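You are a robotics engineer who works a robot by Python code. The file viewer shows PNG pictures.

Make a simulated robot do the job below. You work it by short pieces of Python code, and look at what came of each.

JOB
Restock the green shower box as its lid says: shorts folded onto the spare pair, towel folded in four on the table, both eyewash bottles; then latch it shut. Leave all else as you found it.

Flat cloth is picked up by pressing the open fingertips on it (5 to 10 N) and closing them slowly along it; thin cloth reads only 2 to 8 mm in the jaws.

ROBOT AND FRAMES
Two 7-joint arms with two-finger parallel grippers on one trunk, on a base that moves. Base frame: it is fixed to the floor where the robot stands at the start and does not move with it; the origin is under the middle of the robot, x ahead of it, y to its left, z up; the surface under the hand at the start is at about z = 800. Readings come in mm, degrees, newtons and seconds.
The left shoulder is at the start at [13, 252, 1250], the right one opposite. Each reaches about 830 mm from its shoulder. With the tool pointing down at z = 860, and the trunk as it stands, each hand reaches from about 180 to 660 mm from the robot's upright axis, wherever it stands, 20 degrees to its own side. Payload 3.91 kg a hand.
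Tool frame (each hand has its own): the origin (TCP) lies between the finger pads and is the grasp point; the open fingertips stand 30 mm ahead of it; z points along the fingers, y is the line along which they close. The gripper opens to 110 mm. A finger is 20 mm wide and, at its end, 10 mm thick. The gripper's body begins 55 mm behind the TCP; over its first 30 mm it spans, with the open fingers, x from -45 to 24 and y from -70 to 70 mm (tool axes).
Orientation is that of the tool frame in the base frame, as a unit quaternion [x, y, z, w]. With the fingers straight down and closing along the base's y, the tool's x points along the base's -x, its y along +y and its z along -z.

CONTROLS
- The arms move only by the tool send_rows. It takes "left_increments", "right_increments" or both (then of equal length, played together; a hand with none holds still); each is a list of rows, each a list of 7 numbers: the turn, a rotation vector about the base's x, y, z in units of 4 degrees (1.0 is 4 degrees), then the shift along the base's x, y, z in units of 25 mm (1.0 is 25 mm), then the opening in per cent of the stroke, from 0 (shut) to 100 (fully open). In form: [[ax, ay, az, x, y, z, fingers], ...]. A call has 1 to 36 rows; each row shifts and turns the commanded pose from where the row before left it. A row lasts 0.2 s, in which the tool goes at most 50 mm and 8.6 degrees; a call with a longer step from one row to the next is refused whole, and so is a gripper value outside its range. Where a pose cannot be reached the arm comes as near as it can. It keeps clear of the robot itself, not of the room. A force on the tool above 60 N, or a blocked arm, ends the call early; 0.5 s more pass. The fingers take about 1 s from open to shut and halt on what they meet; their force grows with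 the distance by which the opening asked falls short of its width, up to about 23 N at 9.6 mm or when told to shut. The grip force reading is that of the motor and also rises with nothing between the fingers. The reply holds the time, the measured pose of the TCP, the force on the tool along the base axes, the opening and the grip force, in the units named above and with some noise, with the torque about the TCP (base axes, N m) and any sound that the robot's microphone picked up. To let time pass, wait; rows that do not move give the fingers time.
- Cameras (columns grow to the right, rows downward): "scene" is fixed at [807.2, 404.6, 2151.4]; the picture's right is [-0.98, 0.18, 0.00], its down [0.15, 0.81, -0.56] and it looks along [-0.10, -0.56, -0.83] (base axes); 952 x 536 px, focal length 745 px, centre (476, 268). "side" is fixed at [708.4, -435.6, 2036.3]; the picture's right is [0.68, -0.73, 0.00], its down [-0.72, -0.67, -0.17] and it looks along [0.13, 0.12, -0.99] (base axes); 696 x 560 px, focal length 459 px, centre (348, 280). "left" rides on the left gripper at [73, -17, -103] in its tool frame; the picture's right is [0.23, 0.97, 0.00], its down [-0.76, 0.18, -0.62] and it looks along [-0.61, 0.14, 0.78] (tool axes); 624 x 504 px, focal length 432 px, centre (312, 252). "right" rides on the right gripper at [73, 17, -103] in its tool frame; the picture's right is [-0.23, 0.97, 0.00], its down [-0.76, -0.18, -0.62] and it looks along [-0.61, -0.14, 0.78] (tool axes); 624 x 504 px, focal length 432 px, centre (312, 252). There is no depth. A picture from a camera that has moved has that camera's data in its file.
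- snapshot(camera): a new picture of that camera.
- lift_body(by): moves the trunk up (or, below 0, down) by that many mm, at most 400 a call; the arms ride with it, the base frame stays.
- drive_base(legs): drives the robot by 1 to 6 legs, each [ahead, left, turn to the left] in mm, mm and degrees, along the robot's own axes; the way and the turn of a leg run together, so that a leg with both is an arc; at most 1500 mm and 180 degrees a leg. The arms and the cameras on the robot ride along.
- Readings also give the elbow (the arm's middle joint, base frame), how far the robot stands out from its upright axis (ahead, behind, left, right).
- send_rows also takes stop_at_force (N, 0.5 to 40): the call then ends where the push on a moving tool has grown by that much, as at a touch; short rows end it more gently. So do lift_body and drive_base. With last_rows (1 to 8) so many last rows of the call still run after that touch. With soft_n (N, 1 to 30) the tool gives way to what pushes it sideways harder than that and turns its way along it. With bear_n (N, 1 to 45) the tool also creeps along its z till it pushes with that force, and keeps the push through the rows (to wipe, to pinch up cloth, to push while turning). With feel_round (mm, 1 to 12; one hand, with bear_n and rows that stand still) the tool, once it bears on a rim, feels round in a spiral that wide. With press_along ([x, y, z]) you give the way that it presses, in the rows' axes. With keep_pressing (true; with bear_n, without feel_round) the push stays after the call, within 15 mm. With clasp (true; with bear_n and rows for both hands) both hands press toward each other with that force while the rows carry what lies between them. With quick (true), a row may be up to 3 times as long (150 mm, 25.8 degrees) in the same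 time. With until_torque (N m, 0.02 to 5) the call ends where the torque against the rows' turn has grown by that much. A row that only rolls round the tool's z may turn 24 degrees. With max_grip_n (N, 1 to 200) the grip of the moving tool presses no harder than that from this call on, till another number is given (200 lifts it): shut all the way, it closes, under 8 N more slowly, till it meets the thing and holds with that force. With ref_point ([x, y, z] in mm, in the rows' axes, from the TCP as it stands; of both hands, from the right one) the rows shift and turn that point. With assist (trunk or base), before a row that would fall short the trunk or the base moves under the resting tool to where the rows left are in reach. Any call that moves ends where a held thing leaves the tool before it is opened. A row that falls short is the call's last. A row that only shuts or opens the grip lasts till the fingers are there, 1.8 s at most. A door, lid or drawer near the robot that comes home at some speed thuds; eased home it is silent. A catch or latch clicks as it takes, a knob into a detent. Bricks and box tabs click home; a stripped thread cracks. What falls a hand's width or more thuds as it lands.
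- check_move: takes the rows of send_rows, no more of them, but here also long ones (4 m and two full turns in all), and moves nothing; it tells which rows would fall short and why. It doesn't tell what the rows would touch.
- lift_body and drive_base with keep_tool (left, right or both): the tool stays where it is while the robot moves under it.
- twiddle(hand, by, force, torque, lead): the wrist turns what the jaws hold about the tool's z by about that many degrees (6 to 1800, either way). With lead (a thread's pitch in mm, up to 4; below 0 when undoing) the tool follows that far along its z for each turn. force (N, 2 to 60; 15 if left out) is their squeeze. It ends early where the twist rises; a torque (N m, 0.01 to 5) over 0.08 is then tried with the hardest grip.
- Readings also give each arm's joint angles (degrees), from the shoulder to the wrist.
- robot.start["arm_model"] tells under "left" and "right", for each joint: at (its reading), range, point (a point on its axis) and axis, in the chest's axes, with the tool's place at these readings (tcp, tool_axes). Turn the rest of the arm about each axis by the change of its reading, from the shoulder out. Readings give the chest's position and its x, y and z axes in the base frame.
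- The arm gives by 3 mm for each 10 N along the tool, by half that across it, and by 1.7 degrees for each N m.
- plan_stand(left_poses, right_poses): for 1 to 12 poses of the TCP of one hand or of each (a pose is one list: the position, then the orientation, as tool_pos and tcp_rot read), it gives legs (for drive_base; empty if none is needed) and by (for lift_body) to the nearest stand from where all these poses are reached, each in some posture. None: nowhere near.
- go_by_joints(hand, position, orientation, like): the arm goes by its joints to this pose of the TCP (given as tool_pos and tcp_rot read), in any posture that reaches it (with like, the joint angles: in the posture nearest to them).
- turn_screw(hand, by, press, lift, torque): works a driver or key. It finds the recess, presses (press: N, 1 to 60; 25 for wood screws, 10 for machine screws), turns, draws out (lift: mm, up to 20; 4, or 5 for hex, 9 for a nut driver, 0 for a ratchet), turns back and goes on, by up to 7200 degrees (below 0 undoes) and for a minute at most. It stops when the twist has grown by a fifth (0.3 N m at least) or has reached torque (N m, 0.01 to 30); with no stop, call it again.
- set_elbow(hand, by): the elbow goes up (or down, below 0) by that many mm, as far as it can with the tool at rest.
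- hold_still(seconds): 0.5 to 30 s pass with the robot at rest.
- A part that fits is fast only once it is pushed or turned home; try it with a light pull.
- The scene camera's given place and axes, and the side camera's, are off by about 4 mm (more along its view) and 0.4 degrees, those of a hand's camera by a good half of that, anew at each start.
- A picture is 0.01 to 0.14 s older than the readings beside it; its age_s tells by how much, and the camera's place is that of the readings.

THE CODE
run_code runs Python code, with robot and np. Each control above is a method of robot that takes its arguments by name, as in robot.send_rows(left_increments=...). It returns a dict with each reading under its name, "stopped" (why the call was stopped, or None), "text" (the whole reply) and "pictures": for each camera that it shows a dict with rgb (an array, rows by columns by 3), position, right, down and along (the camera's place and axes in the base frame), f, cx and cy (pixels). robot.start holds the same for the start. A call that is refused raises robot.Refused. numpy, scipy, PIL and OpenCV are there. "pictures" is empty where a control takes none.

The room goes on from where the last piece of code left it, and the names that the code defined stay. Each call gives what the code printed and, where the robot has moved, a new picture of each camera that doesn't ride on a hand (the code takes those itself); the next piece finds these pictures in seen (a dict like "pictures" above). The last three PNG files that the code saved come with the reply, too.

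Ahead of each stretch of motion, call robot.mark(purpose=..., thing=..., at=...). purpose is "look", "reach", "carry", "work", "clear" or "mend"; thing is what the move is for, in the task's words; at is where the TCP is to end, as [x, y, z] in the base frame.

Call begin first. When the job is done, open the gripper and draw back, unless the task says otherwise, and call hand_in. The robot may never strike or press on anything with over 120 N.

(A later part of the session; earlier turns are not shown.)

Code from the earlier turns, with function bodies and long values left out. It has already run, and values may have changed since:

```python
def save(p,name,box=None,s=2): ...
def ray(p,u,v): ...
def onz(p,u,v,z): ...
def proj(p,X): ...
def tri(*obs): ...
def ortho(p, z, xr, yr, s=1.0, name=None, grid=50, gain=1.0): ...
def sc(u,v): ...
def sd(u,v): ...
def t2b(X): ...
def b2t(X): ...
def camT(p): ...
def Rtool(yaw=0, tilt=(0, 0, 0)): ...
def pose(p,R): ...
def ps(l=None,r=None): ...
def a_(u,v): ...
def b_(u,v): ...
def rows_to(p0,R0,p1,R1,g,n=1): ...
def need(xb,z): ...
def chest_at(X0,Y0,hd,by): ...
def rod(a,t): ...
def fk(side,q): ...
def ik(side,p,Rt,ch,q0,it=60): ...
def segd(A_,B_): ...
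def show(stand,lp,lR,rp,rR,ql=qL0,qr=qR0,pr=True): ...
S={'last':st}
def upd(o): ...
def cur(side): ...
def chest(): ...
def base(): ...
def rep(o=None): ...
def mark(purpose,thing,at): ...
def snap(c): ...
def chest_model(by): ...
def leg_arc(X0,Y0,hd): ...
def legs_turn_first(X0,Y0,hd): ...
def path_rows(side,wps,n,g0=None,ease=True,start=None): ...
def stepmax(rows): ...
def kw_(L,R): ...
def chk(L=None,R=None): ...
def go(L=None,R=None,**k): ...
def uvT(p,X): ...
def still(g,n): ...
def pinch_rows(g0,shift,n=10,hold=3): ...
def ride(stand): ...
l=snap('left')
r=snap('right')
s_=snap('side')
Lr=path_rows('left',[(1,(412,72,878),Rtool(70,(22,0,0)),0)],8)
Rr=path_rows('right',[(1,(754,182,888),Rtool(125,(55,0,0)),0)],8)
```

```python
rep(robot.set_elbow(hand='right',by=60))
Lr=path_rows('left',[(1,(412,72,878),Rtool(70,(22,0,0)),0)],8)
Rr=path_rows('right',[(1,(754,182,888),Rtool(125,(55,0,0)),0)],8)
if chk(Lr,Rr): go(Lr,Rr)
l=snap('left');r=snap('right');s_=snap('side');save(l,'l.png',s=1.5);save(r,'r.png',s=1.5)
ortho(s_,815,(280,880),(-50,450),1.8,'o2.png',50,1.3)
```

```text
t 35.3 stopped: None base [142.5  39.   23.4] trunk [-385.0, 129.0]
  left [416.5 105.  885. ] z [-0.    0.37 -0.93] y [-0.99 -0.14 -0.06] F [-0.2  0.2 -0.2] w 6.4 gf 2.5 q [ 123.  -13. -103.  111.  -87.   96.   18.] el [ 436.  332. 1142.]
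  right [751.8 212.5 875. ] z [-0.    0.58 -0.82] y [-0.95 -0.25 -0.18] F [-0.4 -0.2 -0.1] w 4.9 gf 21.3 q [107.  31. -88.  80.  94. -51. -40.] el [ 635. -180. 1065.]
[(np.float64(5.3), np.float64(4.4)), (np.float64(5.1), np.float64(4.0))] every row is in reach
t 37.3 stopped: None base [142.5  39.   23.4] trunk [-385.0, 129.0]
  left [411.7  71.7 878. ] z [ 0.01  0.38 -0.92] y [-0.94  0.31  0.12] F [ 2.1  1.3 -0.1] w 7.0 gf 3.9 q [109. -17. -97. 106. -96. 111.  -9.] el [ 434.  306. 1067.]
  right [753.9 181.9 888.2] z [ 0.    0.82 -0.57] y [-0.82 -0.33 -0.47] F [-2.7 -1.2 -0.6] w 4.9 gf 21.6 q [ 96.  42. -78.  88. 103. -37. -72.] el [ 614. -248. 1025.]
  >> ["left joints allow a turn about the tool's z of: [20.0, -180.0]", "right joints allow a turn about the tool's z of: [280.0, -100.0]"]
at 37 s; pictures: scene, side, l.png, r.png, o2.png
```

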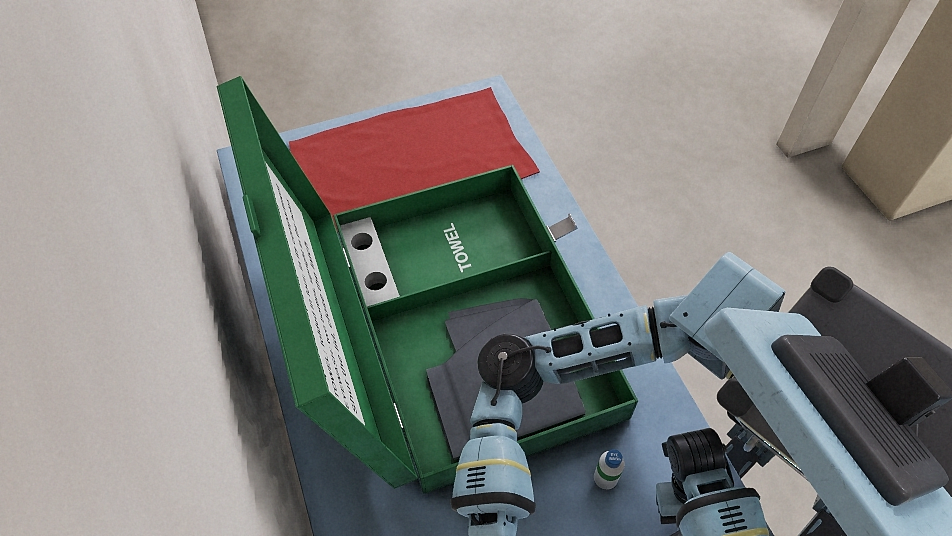

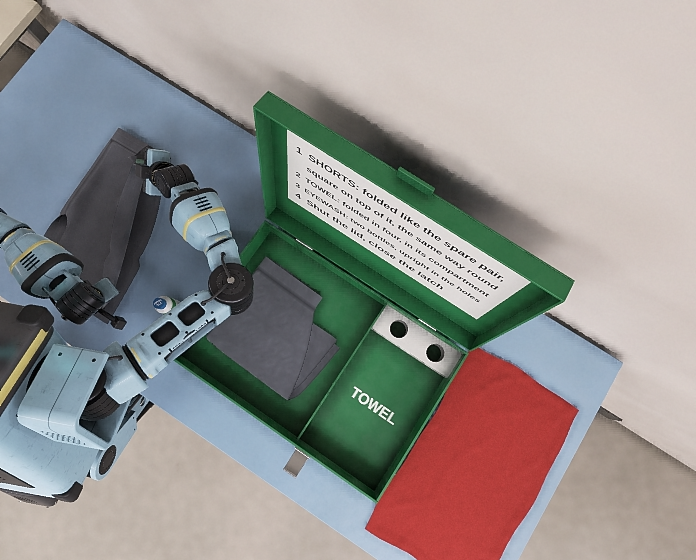

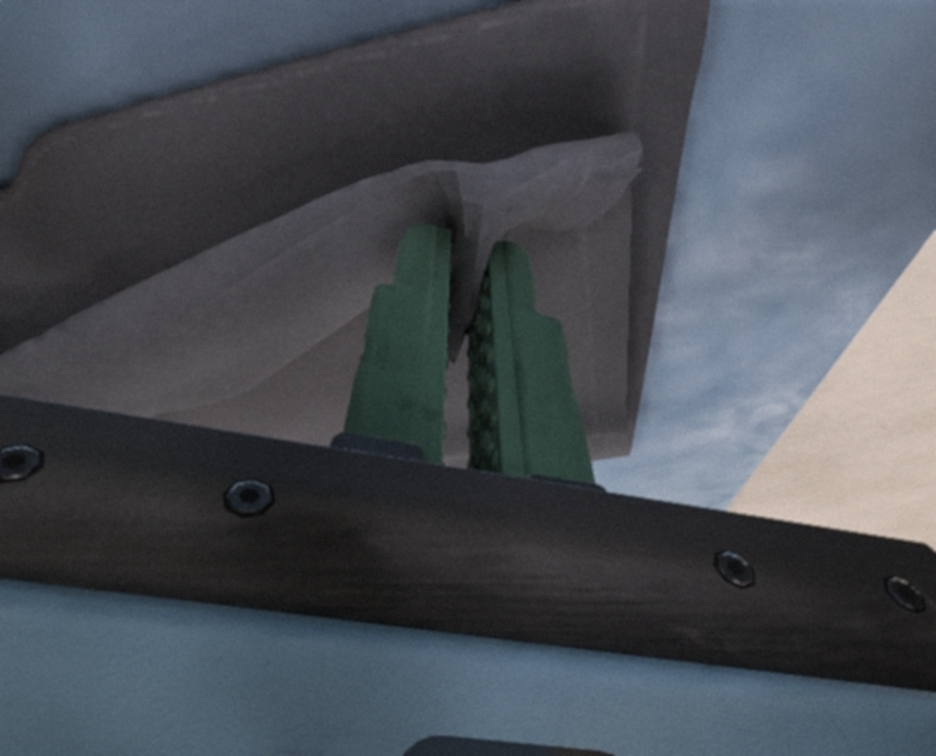

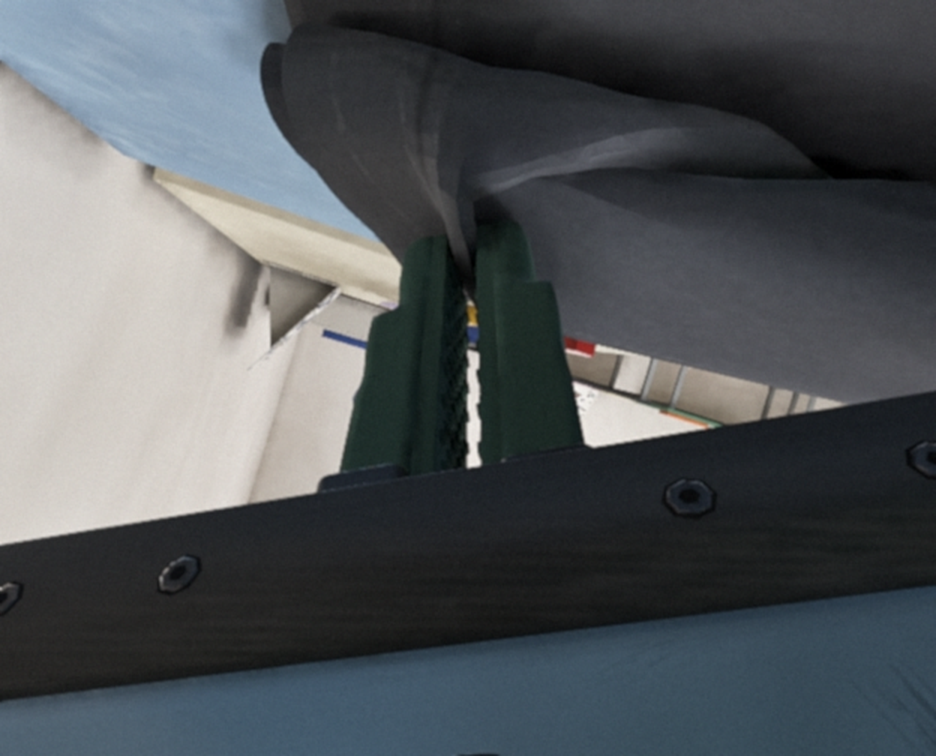

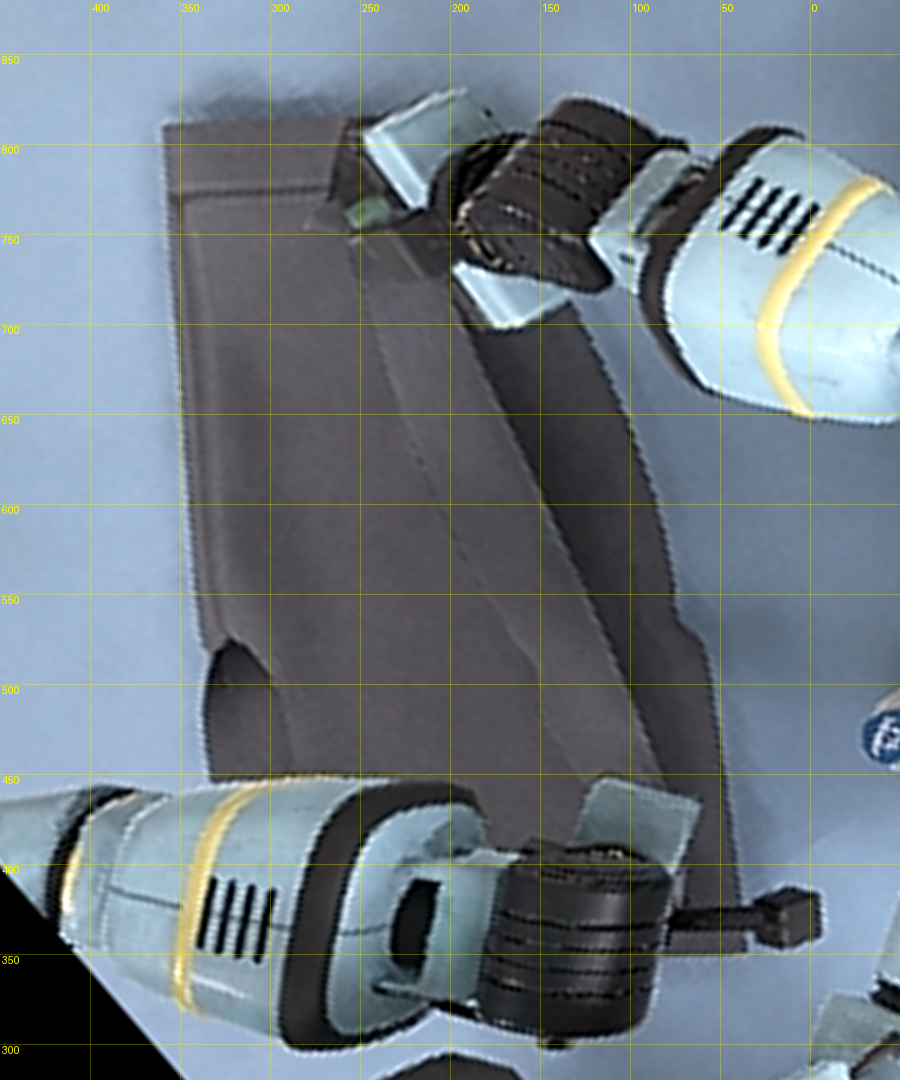

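```python
mark('mend','shorts',(410,285,1020))
Lr=path_rows('left',[(0.5,(412,160,975),Rtool(80,(18,0,0)),0),(1,(412,285,1020),Rtool(85,(12,0,0)),0)],11)
Rr=path_rows('right',[(0.5,(750,225,925),Rtool(115,(62,0,0)),0),(1,(750,285,940),Rtool(108,(68,0,0)),0)],11)
if chk(Lr,Rr): go(Lr,Rr)
l=snap('left');r=snap('right');s_=snap('side');save(l,'l.png',s=1.5);save(r,'r.png',s=1.5)
ortho(s_,815,(280,880),(0,600),1.8,'o2.png',50,1.3)
```

```text
[(np.float64(28.3), np.float64(2.4)), (np.float64(13.0), np.float64(2.7))] every row is in reach
t 40.0 stopped: None base [142.5  39.   23.4] trunk [-385.0, 129.0]
  left [ 411.6  285.3 1020.2] z [-0.01  0.21 -0.98] y [-1.    0.09  0.02] F [-0.2  0.1 -0.5] w 4.6 gf 23.2 q [136.  29. -90. 130. -75.  99. -18.] el [ 317.  539. 1213.]
  right [749.5 284.7 939.9] z [ 0.    0.93 -0.38] y [-0.95 -0.12 -0.29] F [-0.4 -0.4 -0.4] w 4.9 gf 21.2 q [ 97.  29. -75.  79. 108. -30. -59.] el [ 624. -173. 1018.]
  >> ["left joints allow a turn about the tool's z of: [150.0, -200.0]", "right joints allow a turn about the tool's z of: [260.0, -110.0]"]
at 40 s; pictures: scene, side, l.png, r.png, o2.png
```

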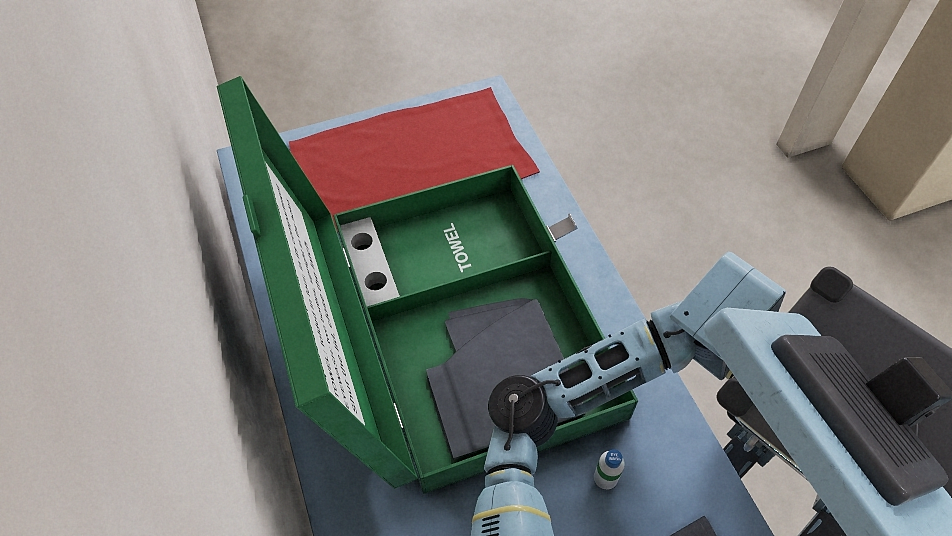

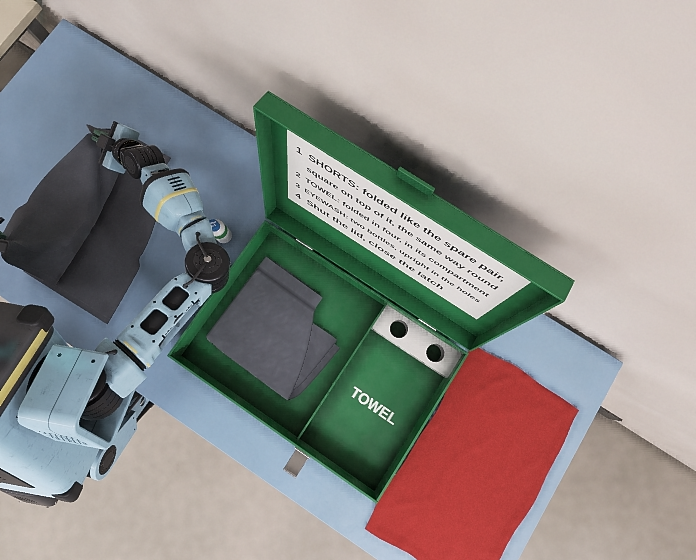

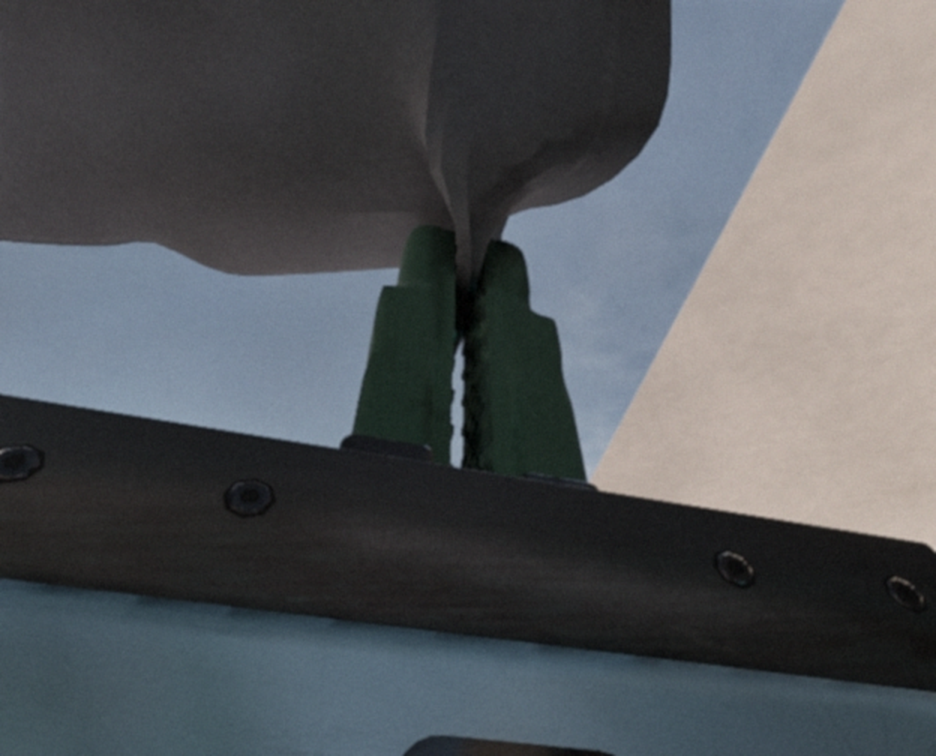

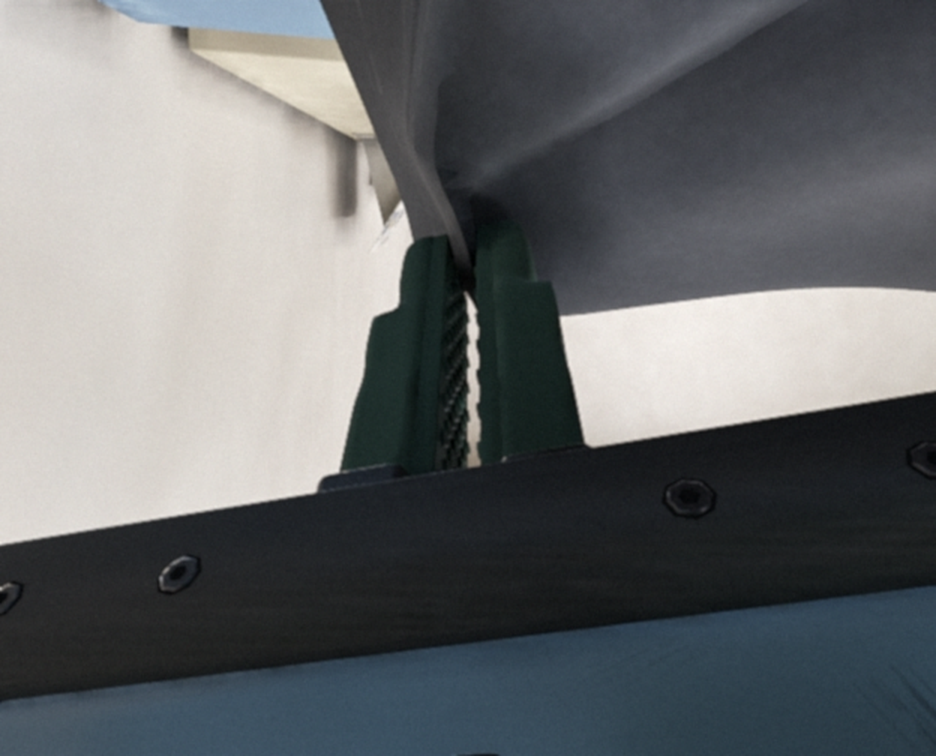

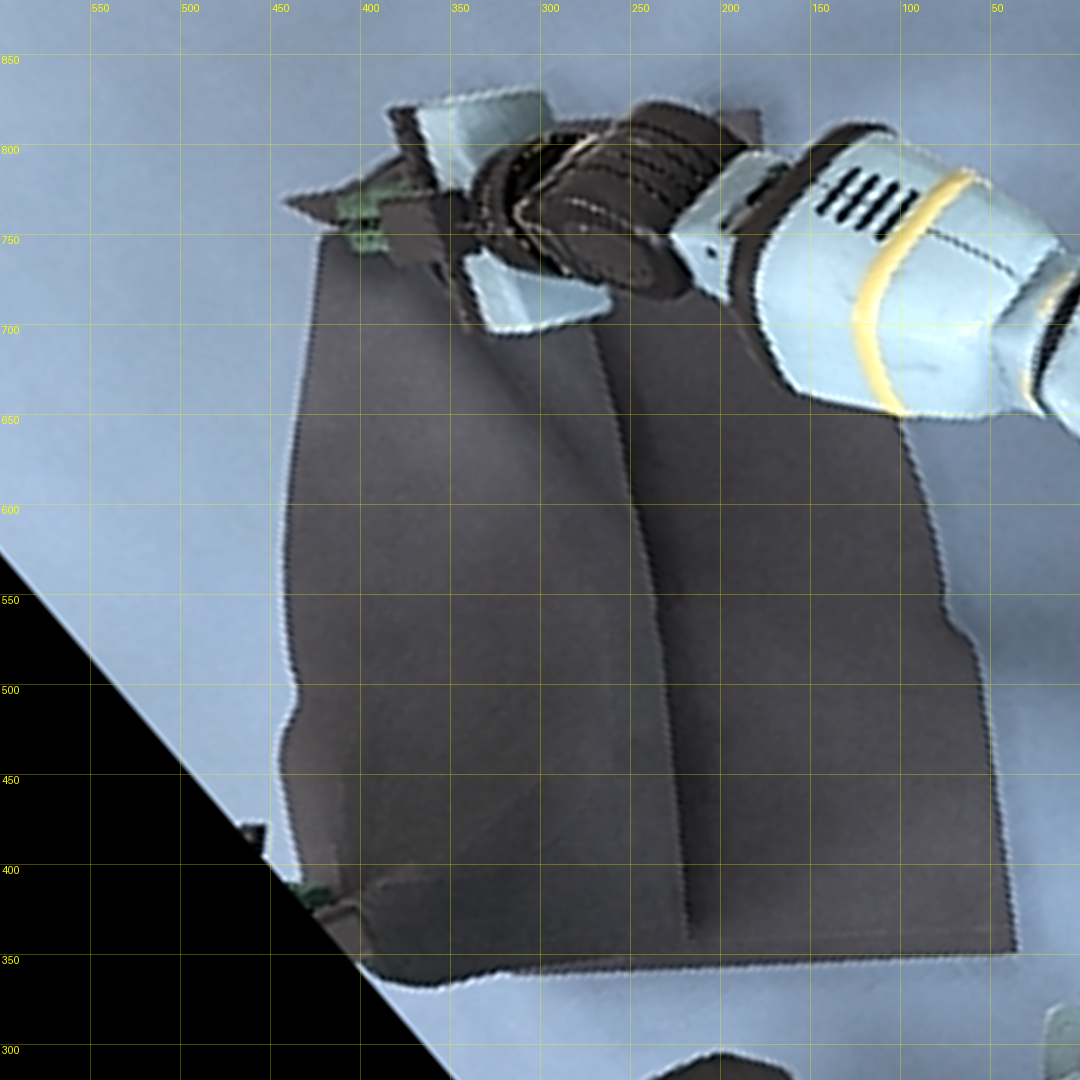

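```python
def tcp_from_tip(tip,R_): return np.array(tip,float)-30*R_.as_matrix()[:,2]
def wp(t,tip,R_,g=0): return (t,tcp_from_tip(tip,R_),R_,g)
Lr=path_rows('left',[wp(1,(412,380,1085),Rtool(88,(8,0,0)))],7)
Rr=path_rows('right',[wp(1,(748,385,982),Rtool(105,(70,0,0)))],7)
if chk(Lr,Rr): go(Lr,Rr)
l=snap('left');r=snap('right');s_=snap('side');save(l,'l.png',s=1.2);save(r,'r.png',s=1.2)
ortho(s_,810,(280,880),(0,650),1.8,'o2.png',50,1.3)
```

```text
[(np.float64(23.3), np.float64(0.9)), (np.float64(15.9), np.float64(0.7))] every row is in reach
t 42.7 stopped: None base [142.6  39.   23.4] trunk [-385.0, 129.0]
  left [ 412.1  375.6 1114.7] z [ 0.    0.14 -0.99] y [-1.    0.03  0.  ] F [ 0.2 -0.  -1. ] w 4.6 gf 23.3 q [145.  46. -86. 123. -65. 106. -36.] el [ 225.  586. 1240.]
  right [749.  356.6 992.4] z [-0.    0.94 -0.34] y [-0.96 -0.09 -0.25] F [-0.2 -0.3 -0.3] w 4.9 gf 21.4 q [102.  17. -74.  68. 108. -31. -54.] el [ 625. -104. 1040.]
  >> ["left joints allow a turn about the tool's z of: [140.0, -210.0]", "right joints allow a turn about the tool's z of: [250.0, -120.0]"]
at 43 s; pictures: scene, side, l.png, r.png, o2.png
```

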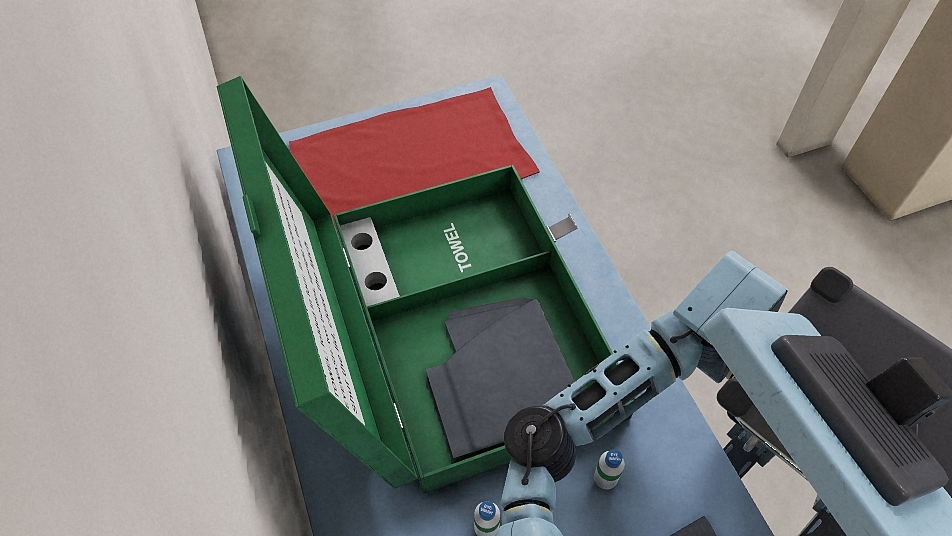

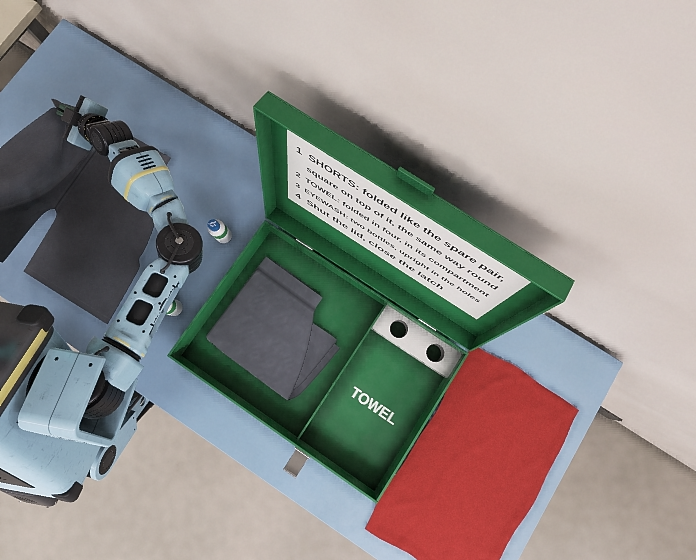

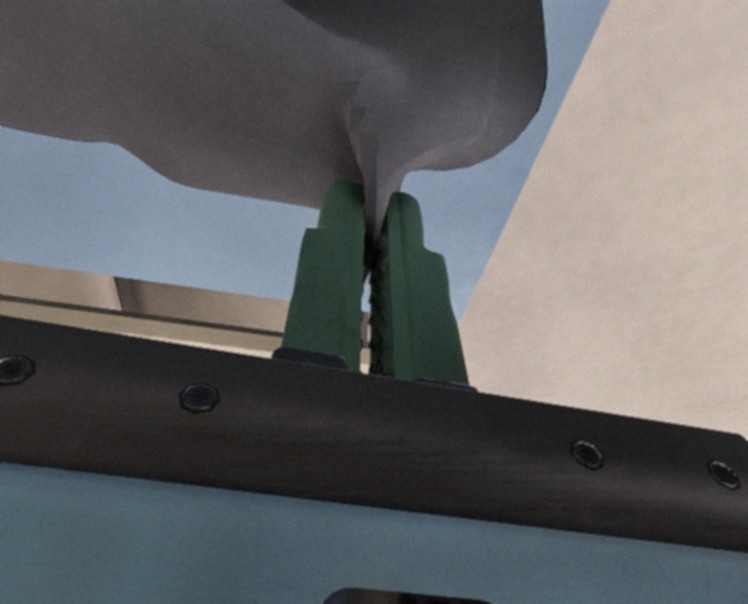

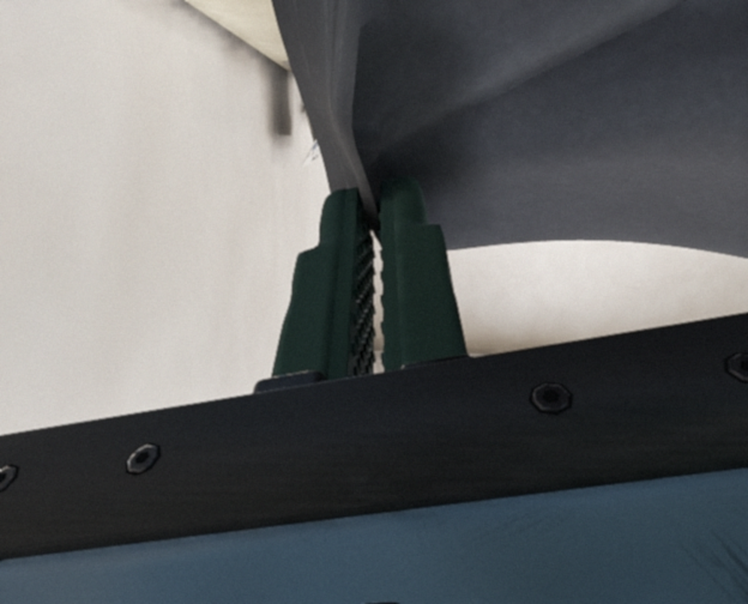

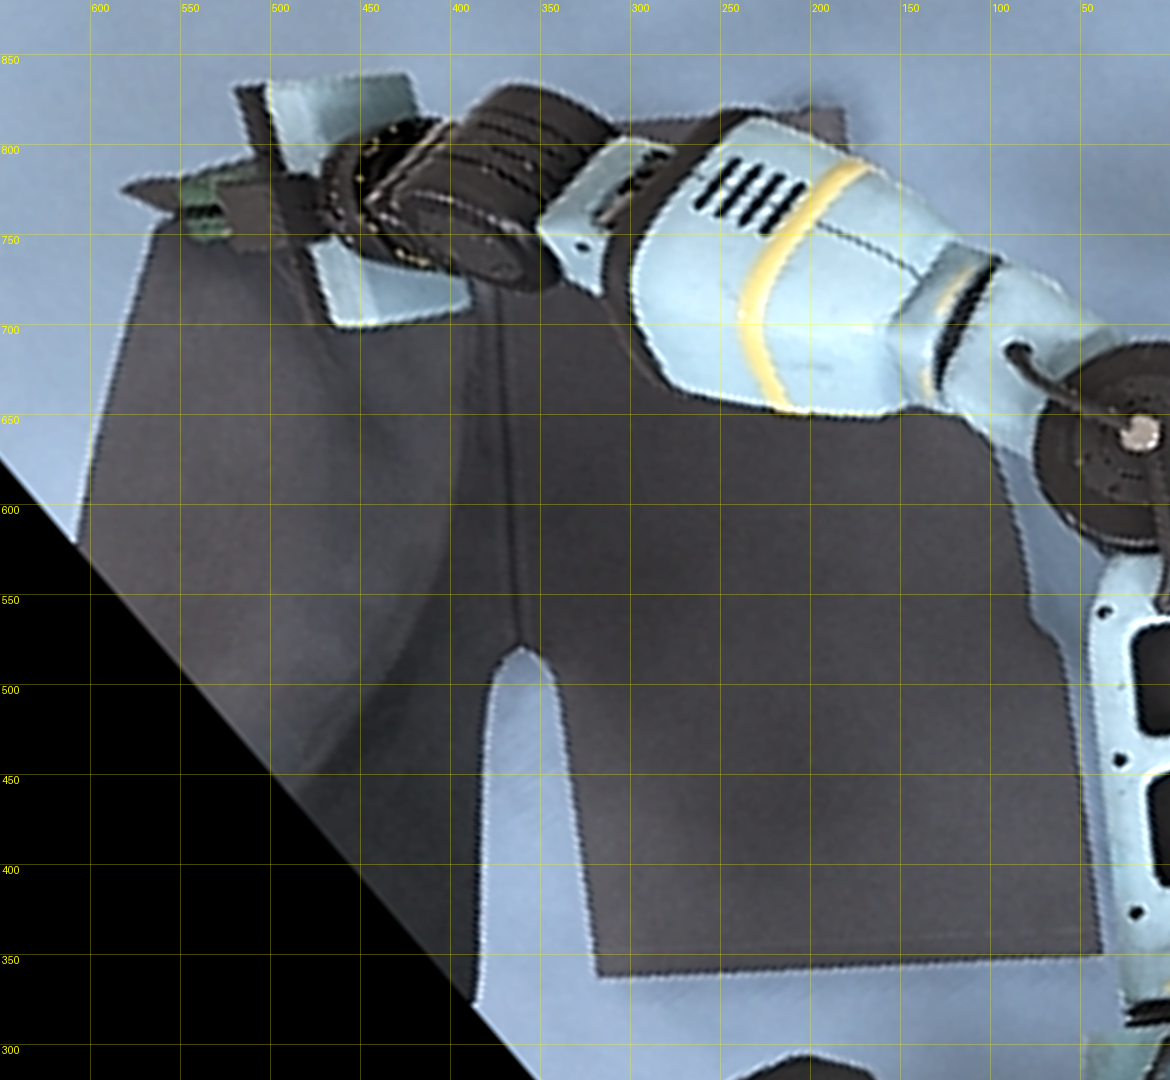

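```python
mark('work','shorts',(414,113,876))
Lr=path_rows('left',[wp(0.14,(412,335,1075),Rtool(88,(10,0,0))),wp(0.38,(412,270,1020),Rtool(86,(16,0,0))),wp(0.66,(413,200,945),Rtool(82,(22,0,0))),wp(0.88,(415,150,882),Rtool(78,(25,0,0))),wp(1,(416,124,852),Rtool(75,(25,0,0)))],17)
Rr=path_rows('right',[wp(0.14,(748,360,978),Rtool(105,(72,0,0))),wp(0.38,(750,318,955),Rtool(108,(72,0,0))),wp(0.66,(752,272,915),Rtool(112,(68,0,0))),wp(0.88,(753,240,882),Rtool(116,(61,0,0))),wp(1,(754,224,866),Rtool(118,(57,0,0)))],17)
if chk(Lr,Rr): go(Lr,Rr)
l=snap('left');r=snap('right');s_=snap('side');save(l,'l.png',s=1.2);save(r,'r.png',s=1.2)
ortho(s_,815,(280,880),(-50,450),1.8,'o2.png',50,1.3)
```

```text
[(np.float64(27.8), np.float64(1.9)), (np.float64(15.9), np.float64(2.5))] every row is in reach
t 46.9 stopped: None base [142.5  39.   23.4] trunk [-385.0, 129.0]
  left [415.5 111.1 879.2] z [ 0.    0.42 -0.91] y [-0.97  0.23  0.1 ] F [-0.2  0.   0. ] w 4.6 gf 23.4 q [ 124.  -14. -106.  110.  -86.   96.   -5.] el [ 437.  324. 1148.]
  right [753.9 198.8 883. ] z [-0.    0.84 -0.55] y [-0.89 -0.26 -0.39] F [-0.4  0.1 -0.2] w 4.9 gf 21.2 q [ 94.  39. -77.  86. 104. -36. -66.] el [ 615. -234. 1015.]
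  >> ["left joints allow a turn about the tool's z of: [160.0, -10.0]", "right joints allow a turn about the tool's z of: [270.0, -100.0]"]
at 47 s; pictures: scene, side, l.png, r.png, o2.png
```

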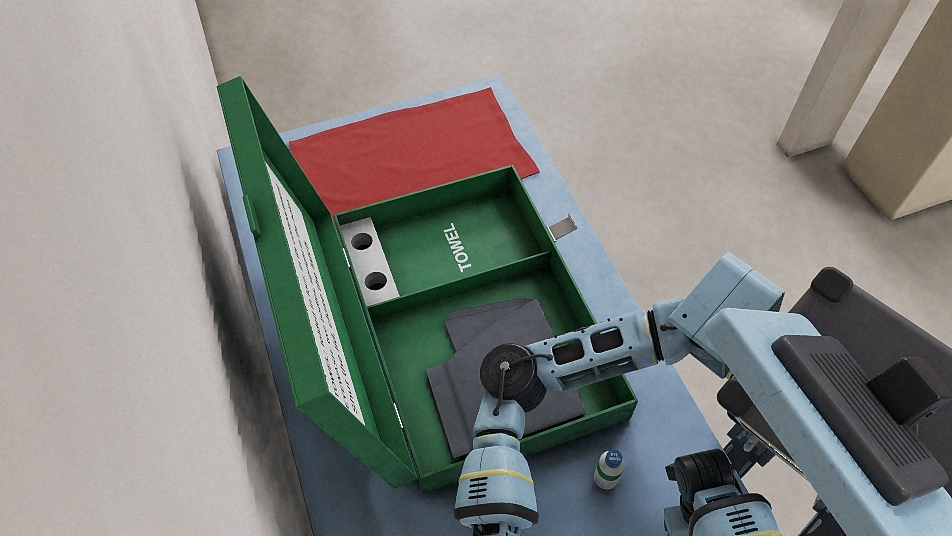

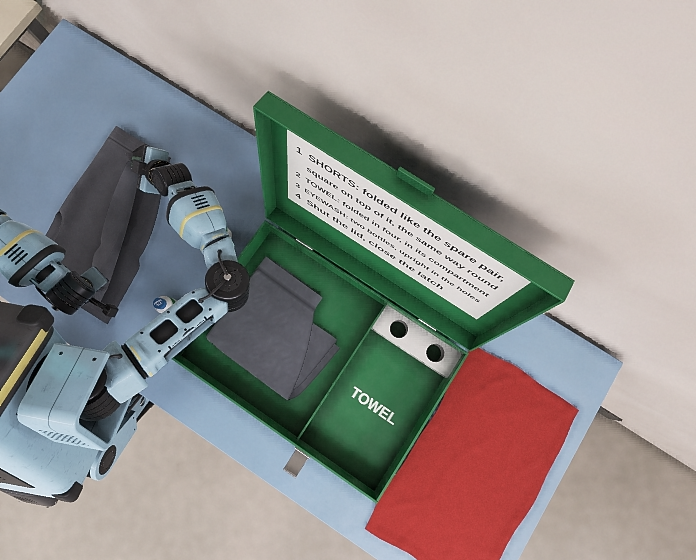

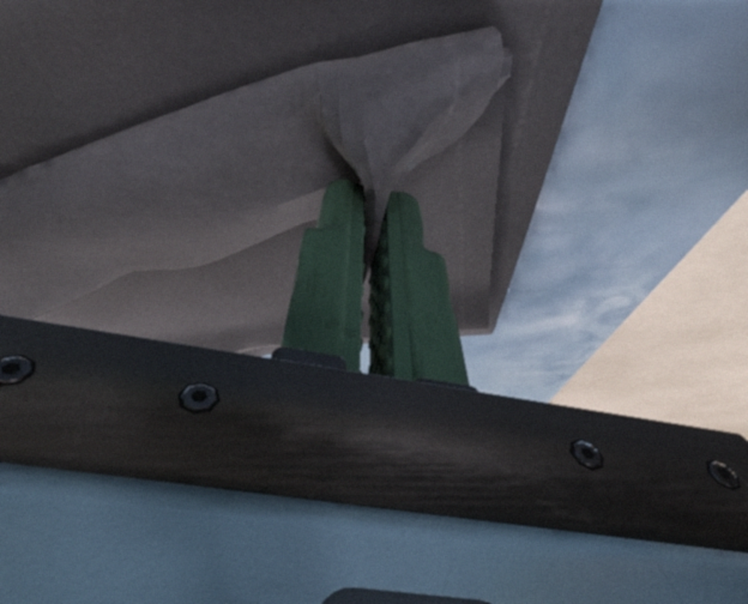

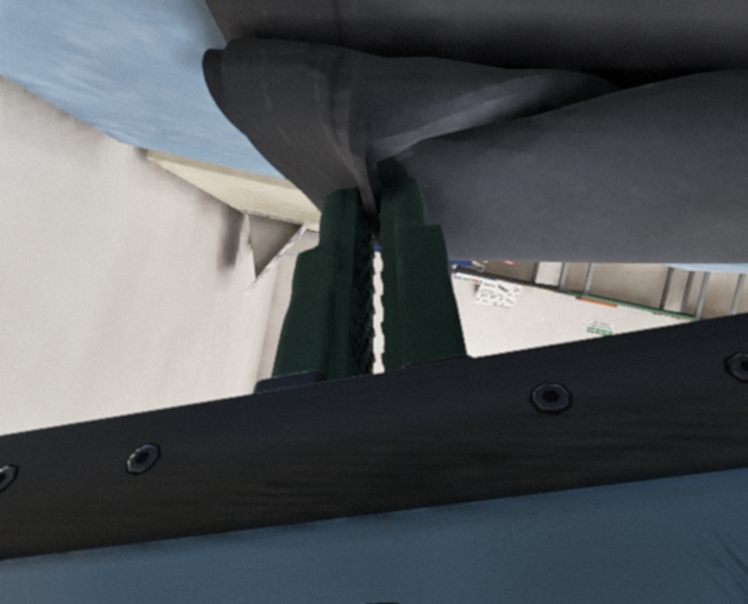

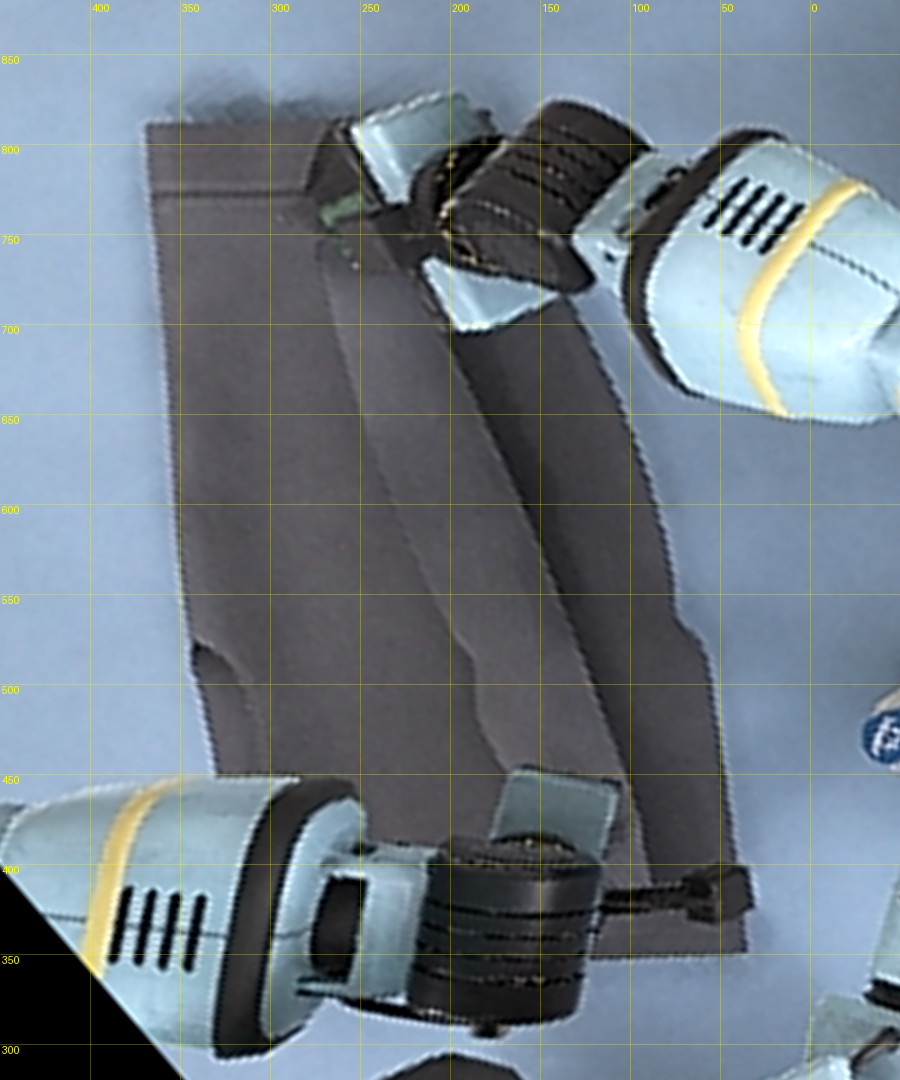

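```python
Lr=path_rows('left',[wp(0.5,(416,115,833),Rtool(77,(25,0,0))),wp(1,(415,97,828),Rtool(80,(24,0,0)))],5)
Rr=path_rows('right',[wp(1,(754,212,852),Rtool(120,(58,0,0)))],5)
if chk(Lr,Rr): go(Lr,Rr)
l=snap('left');s_=snap('side');save(l,'l.png',s=1.2)
ortho(s_,815,(280,880),(-50,450),1.8,'o2.png',50,1.3)
```

```text
[(np.float64(9.6), np.float64(1.4)), (np.float64(4.8), np.float64(0.7))] every row is in reach
t 48.9 stopped: None base [142.5  39.   23.4] trunk [-385.0, 129.0]
  left [415.4  85.2 855. ] z [-0.    0.41 -0.91] y [-0.98  0.16  0.07] F [0.6 0.6 0. ] w 4.6 gf 22.9 q [ 112.  -16. -103.  106.  -94.  104.   -1.] el [ 436.  311. 1082.]
  right [753.8 187.4 867.6] z [-0.    0.85 -0.53] y [-0.86 -0.27 -0.42] F [-0.7 -0.1 -0.3] w 4.9 gf 21.2 q [ 91.  40. -75.  86. 106. -35. -74.] el [ 608. -243. 1003.]
  >> ["left joints allow a turn about the tool's z of: [10.0, -170.0]", "right joints allow a turn about the tool's z of: [280.0, -100.0]"]
at 49 s; pictures: scene, side, l.png, o2.png
```

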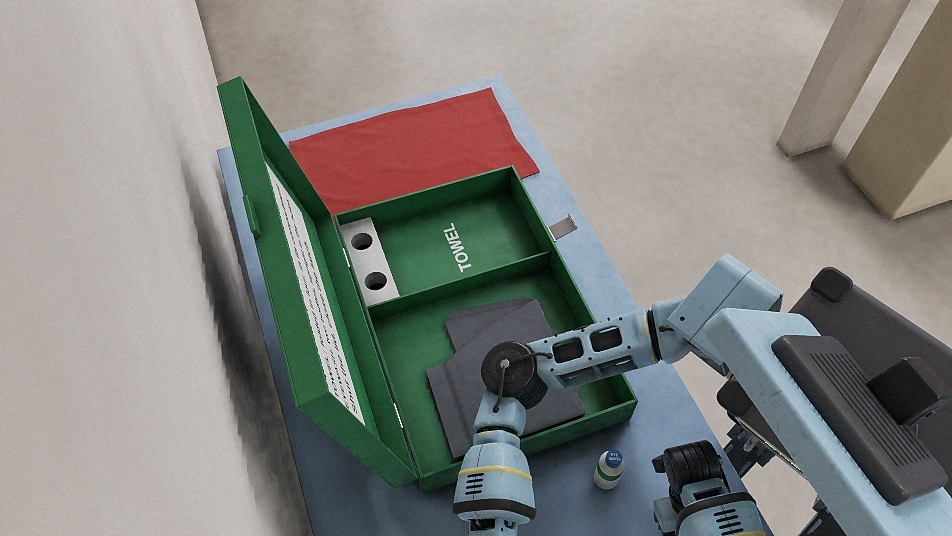

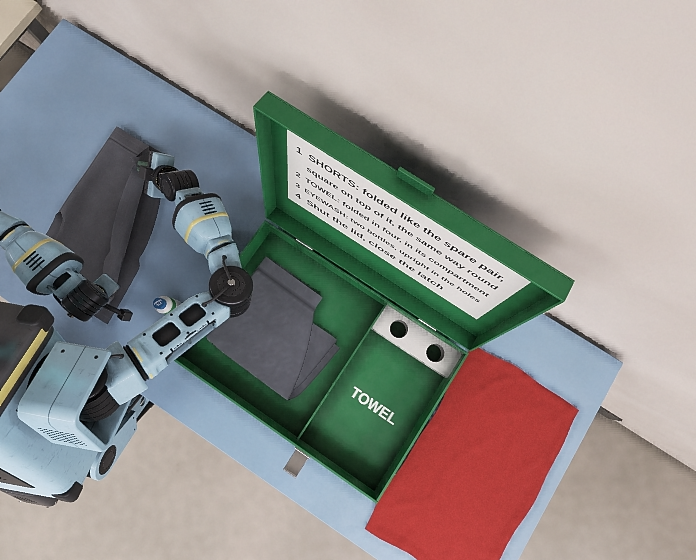

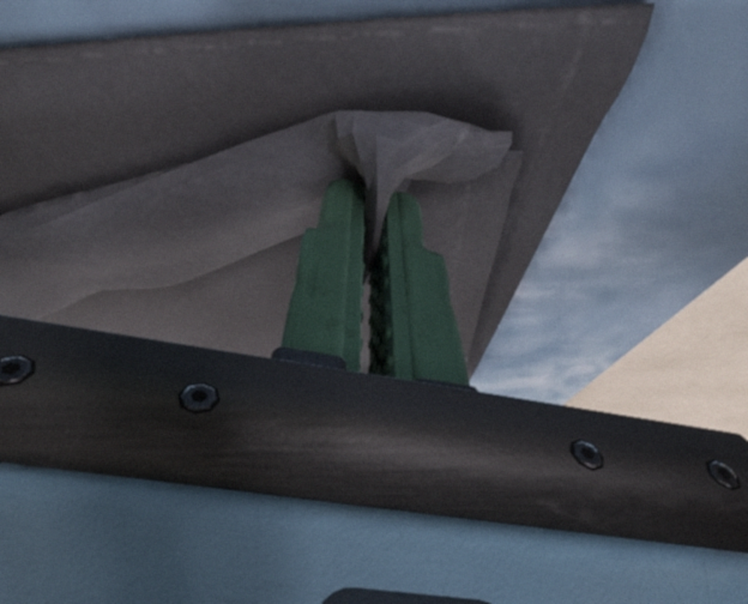

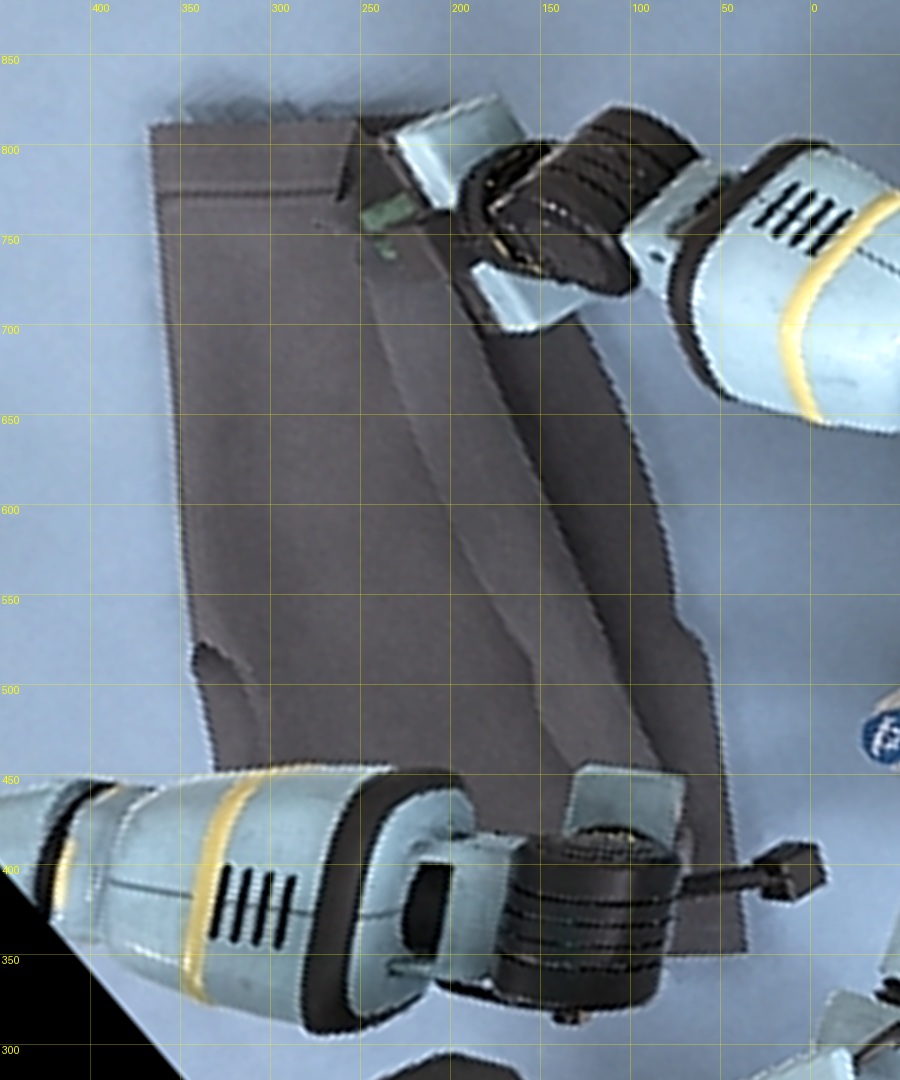

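```python
mark('clear','shorts',(420,90,950))
Lr=still(25,1)+still(50,1)+path_rows('left',[(0.45,(414,75,895),Rtool(80,(18,0,0)),55),(1,(420,90,950),Rtool(85,(8,0,0)),55)],7,g0=55)
if chk(Lr): go(Lr)
l=snap('left');s_=snap('side');save(l,'l.png',s=1.2)
ortho(s_,815,(280,880),(-50,450),1.8,'o2.png',50,1.3)
```

```text
[(np.float64(17.2), np.float64(3.4))] every row is in reach
t 51.8 stopped: None base [142.5  39.   23.4] trunk [-385.0, 129.0]
  left [419.8  89.6 950.8] z [-0.    0.14 -0.99] y [-1.    0.08  0.02] F [-0.3 -0.2 -0.2] w 60.6 gf 0.1 q [123.  -6. -90. 115. -84.  95.   2.] el [ 430.  371. 1150.]
  right [753.9 187.3 867.7] z [ 0.    0.85 -0.53] y [-0.86 -0.27 -0.43] F [-0.  -0.1 -0.2] w 4.9 gf 21.6 q [ 91.  40. -75.  86. 106. -35. -73.] el [ 608. -243. 1003.]
  >> ["left joints allow a turn about the tool's z of: [170.0, -170.0]"]
at 52 s; pictures: scene, side, l.png, o2.png
```

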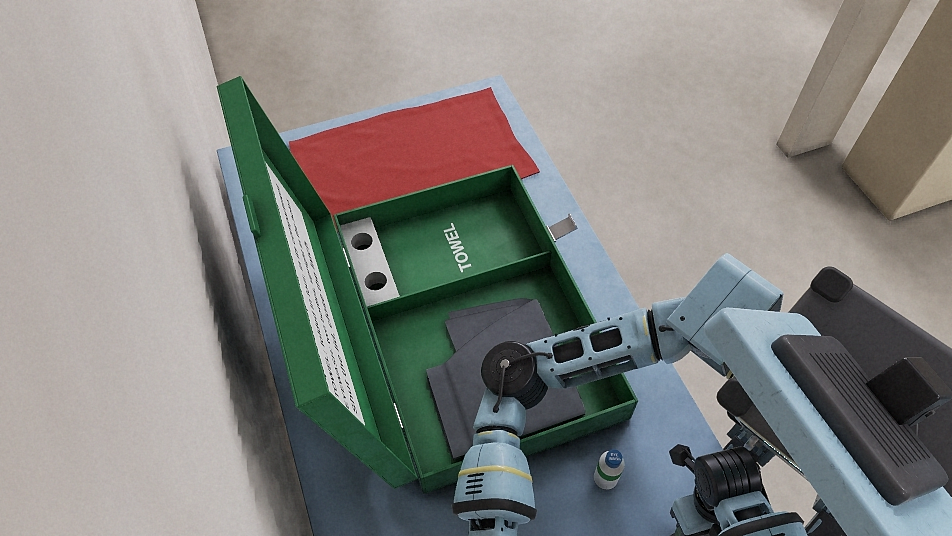

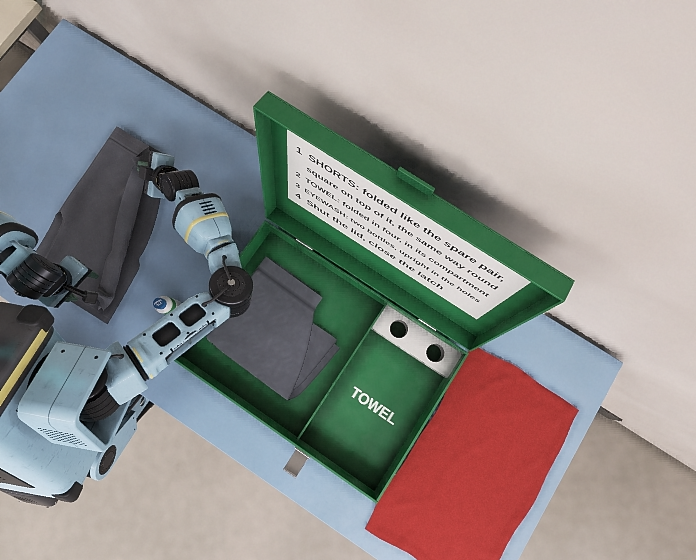

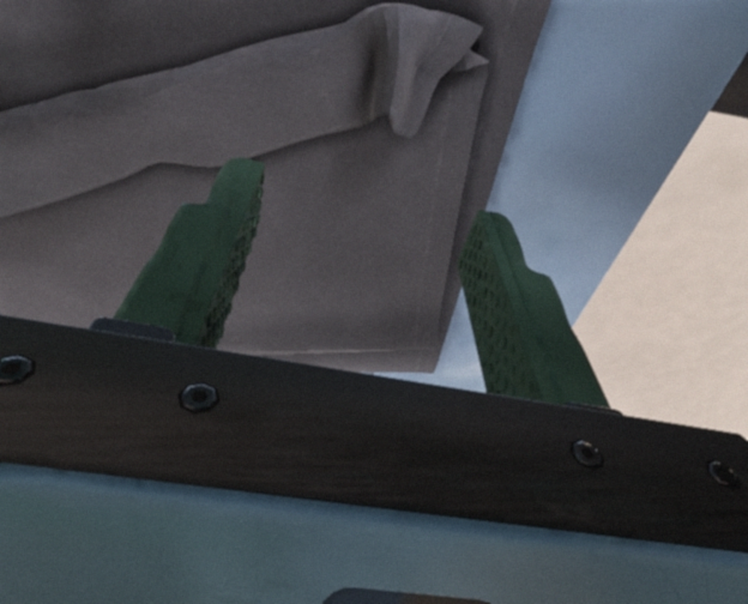

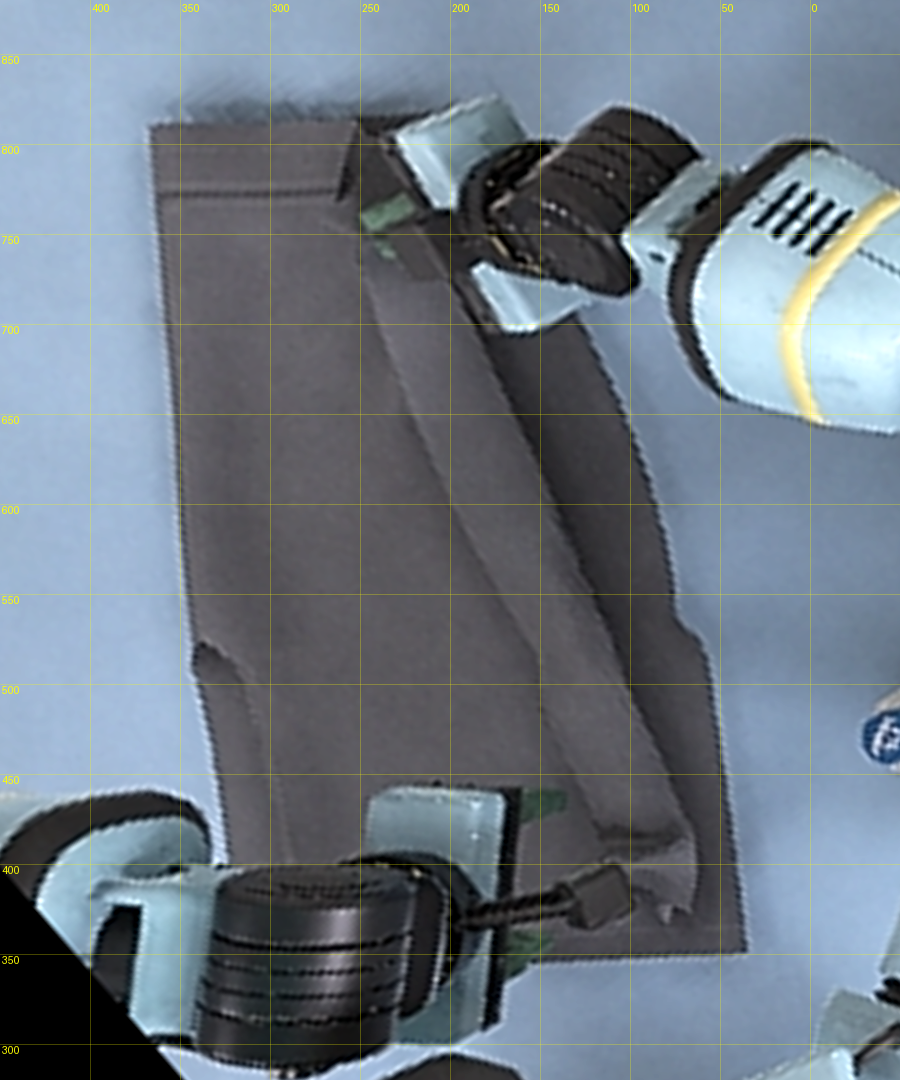

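```python
r=snap('right');save(r,'r.png',s=1.5);save(l,'l.png',s=1.5)
ortho(l,812,(320,640),(0,340),3,'o1.png',20,1.5)
print(l['position'],r['position'])
```

```text
[4.30112830e+02 8.02419691e-01 1.04320000e+03] [776.8029397   62.08673665 861.5       ]
at 52 s; pictures: r.png, l.png, o1.png
```

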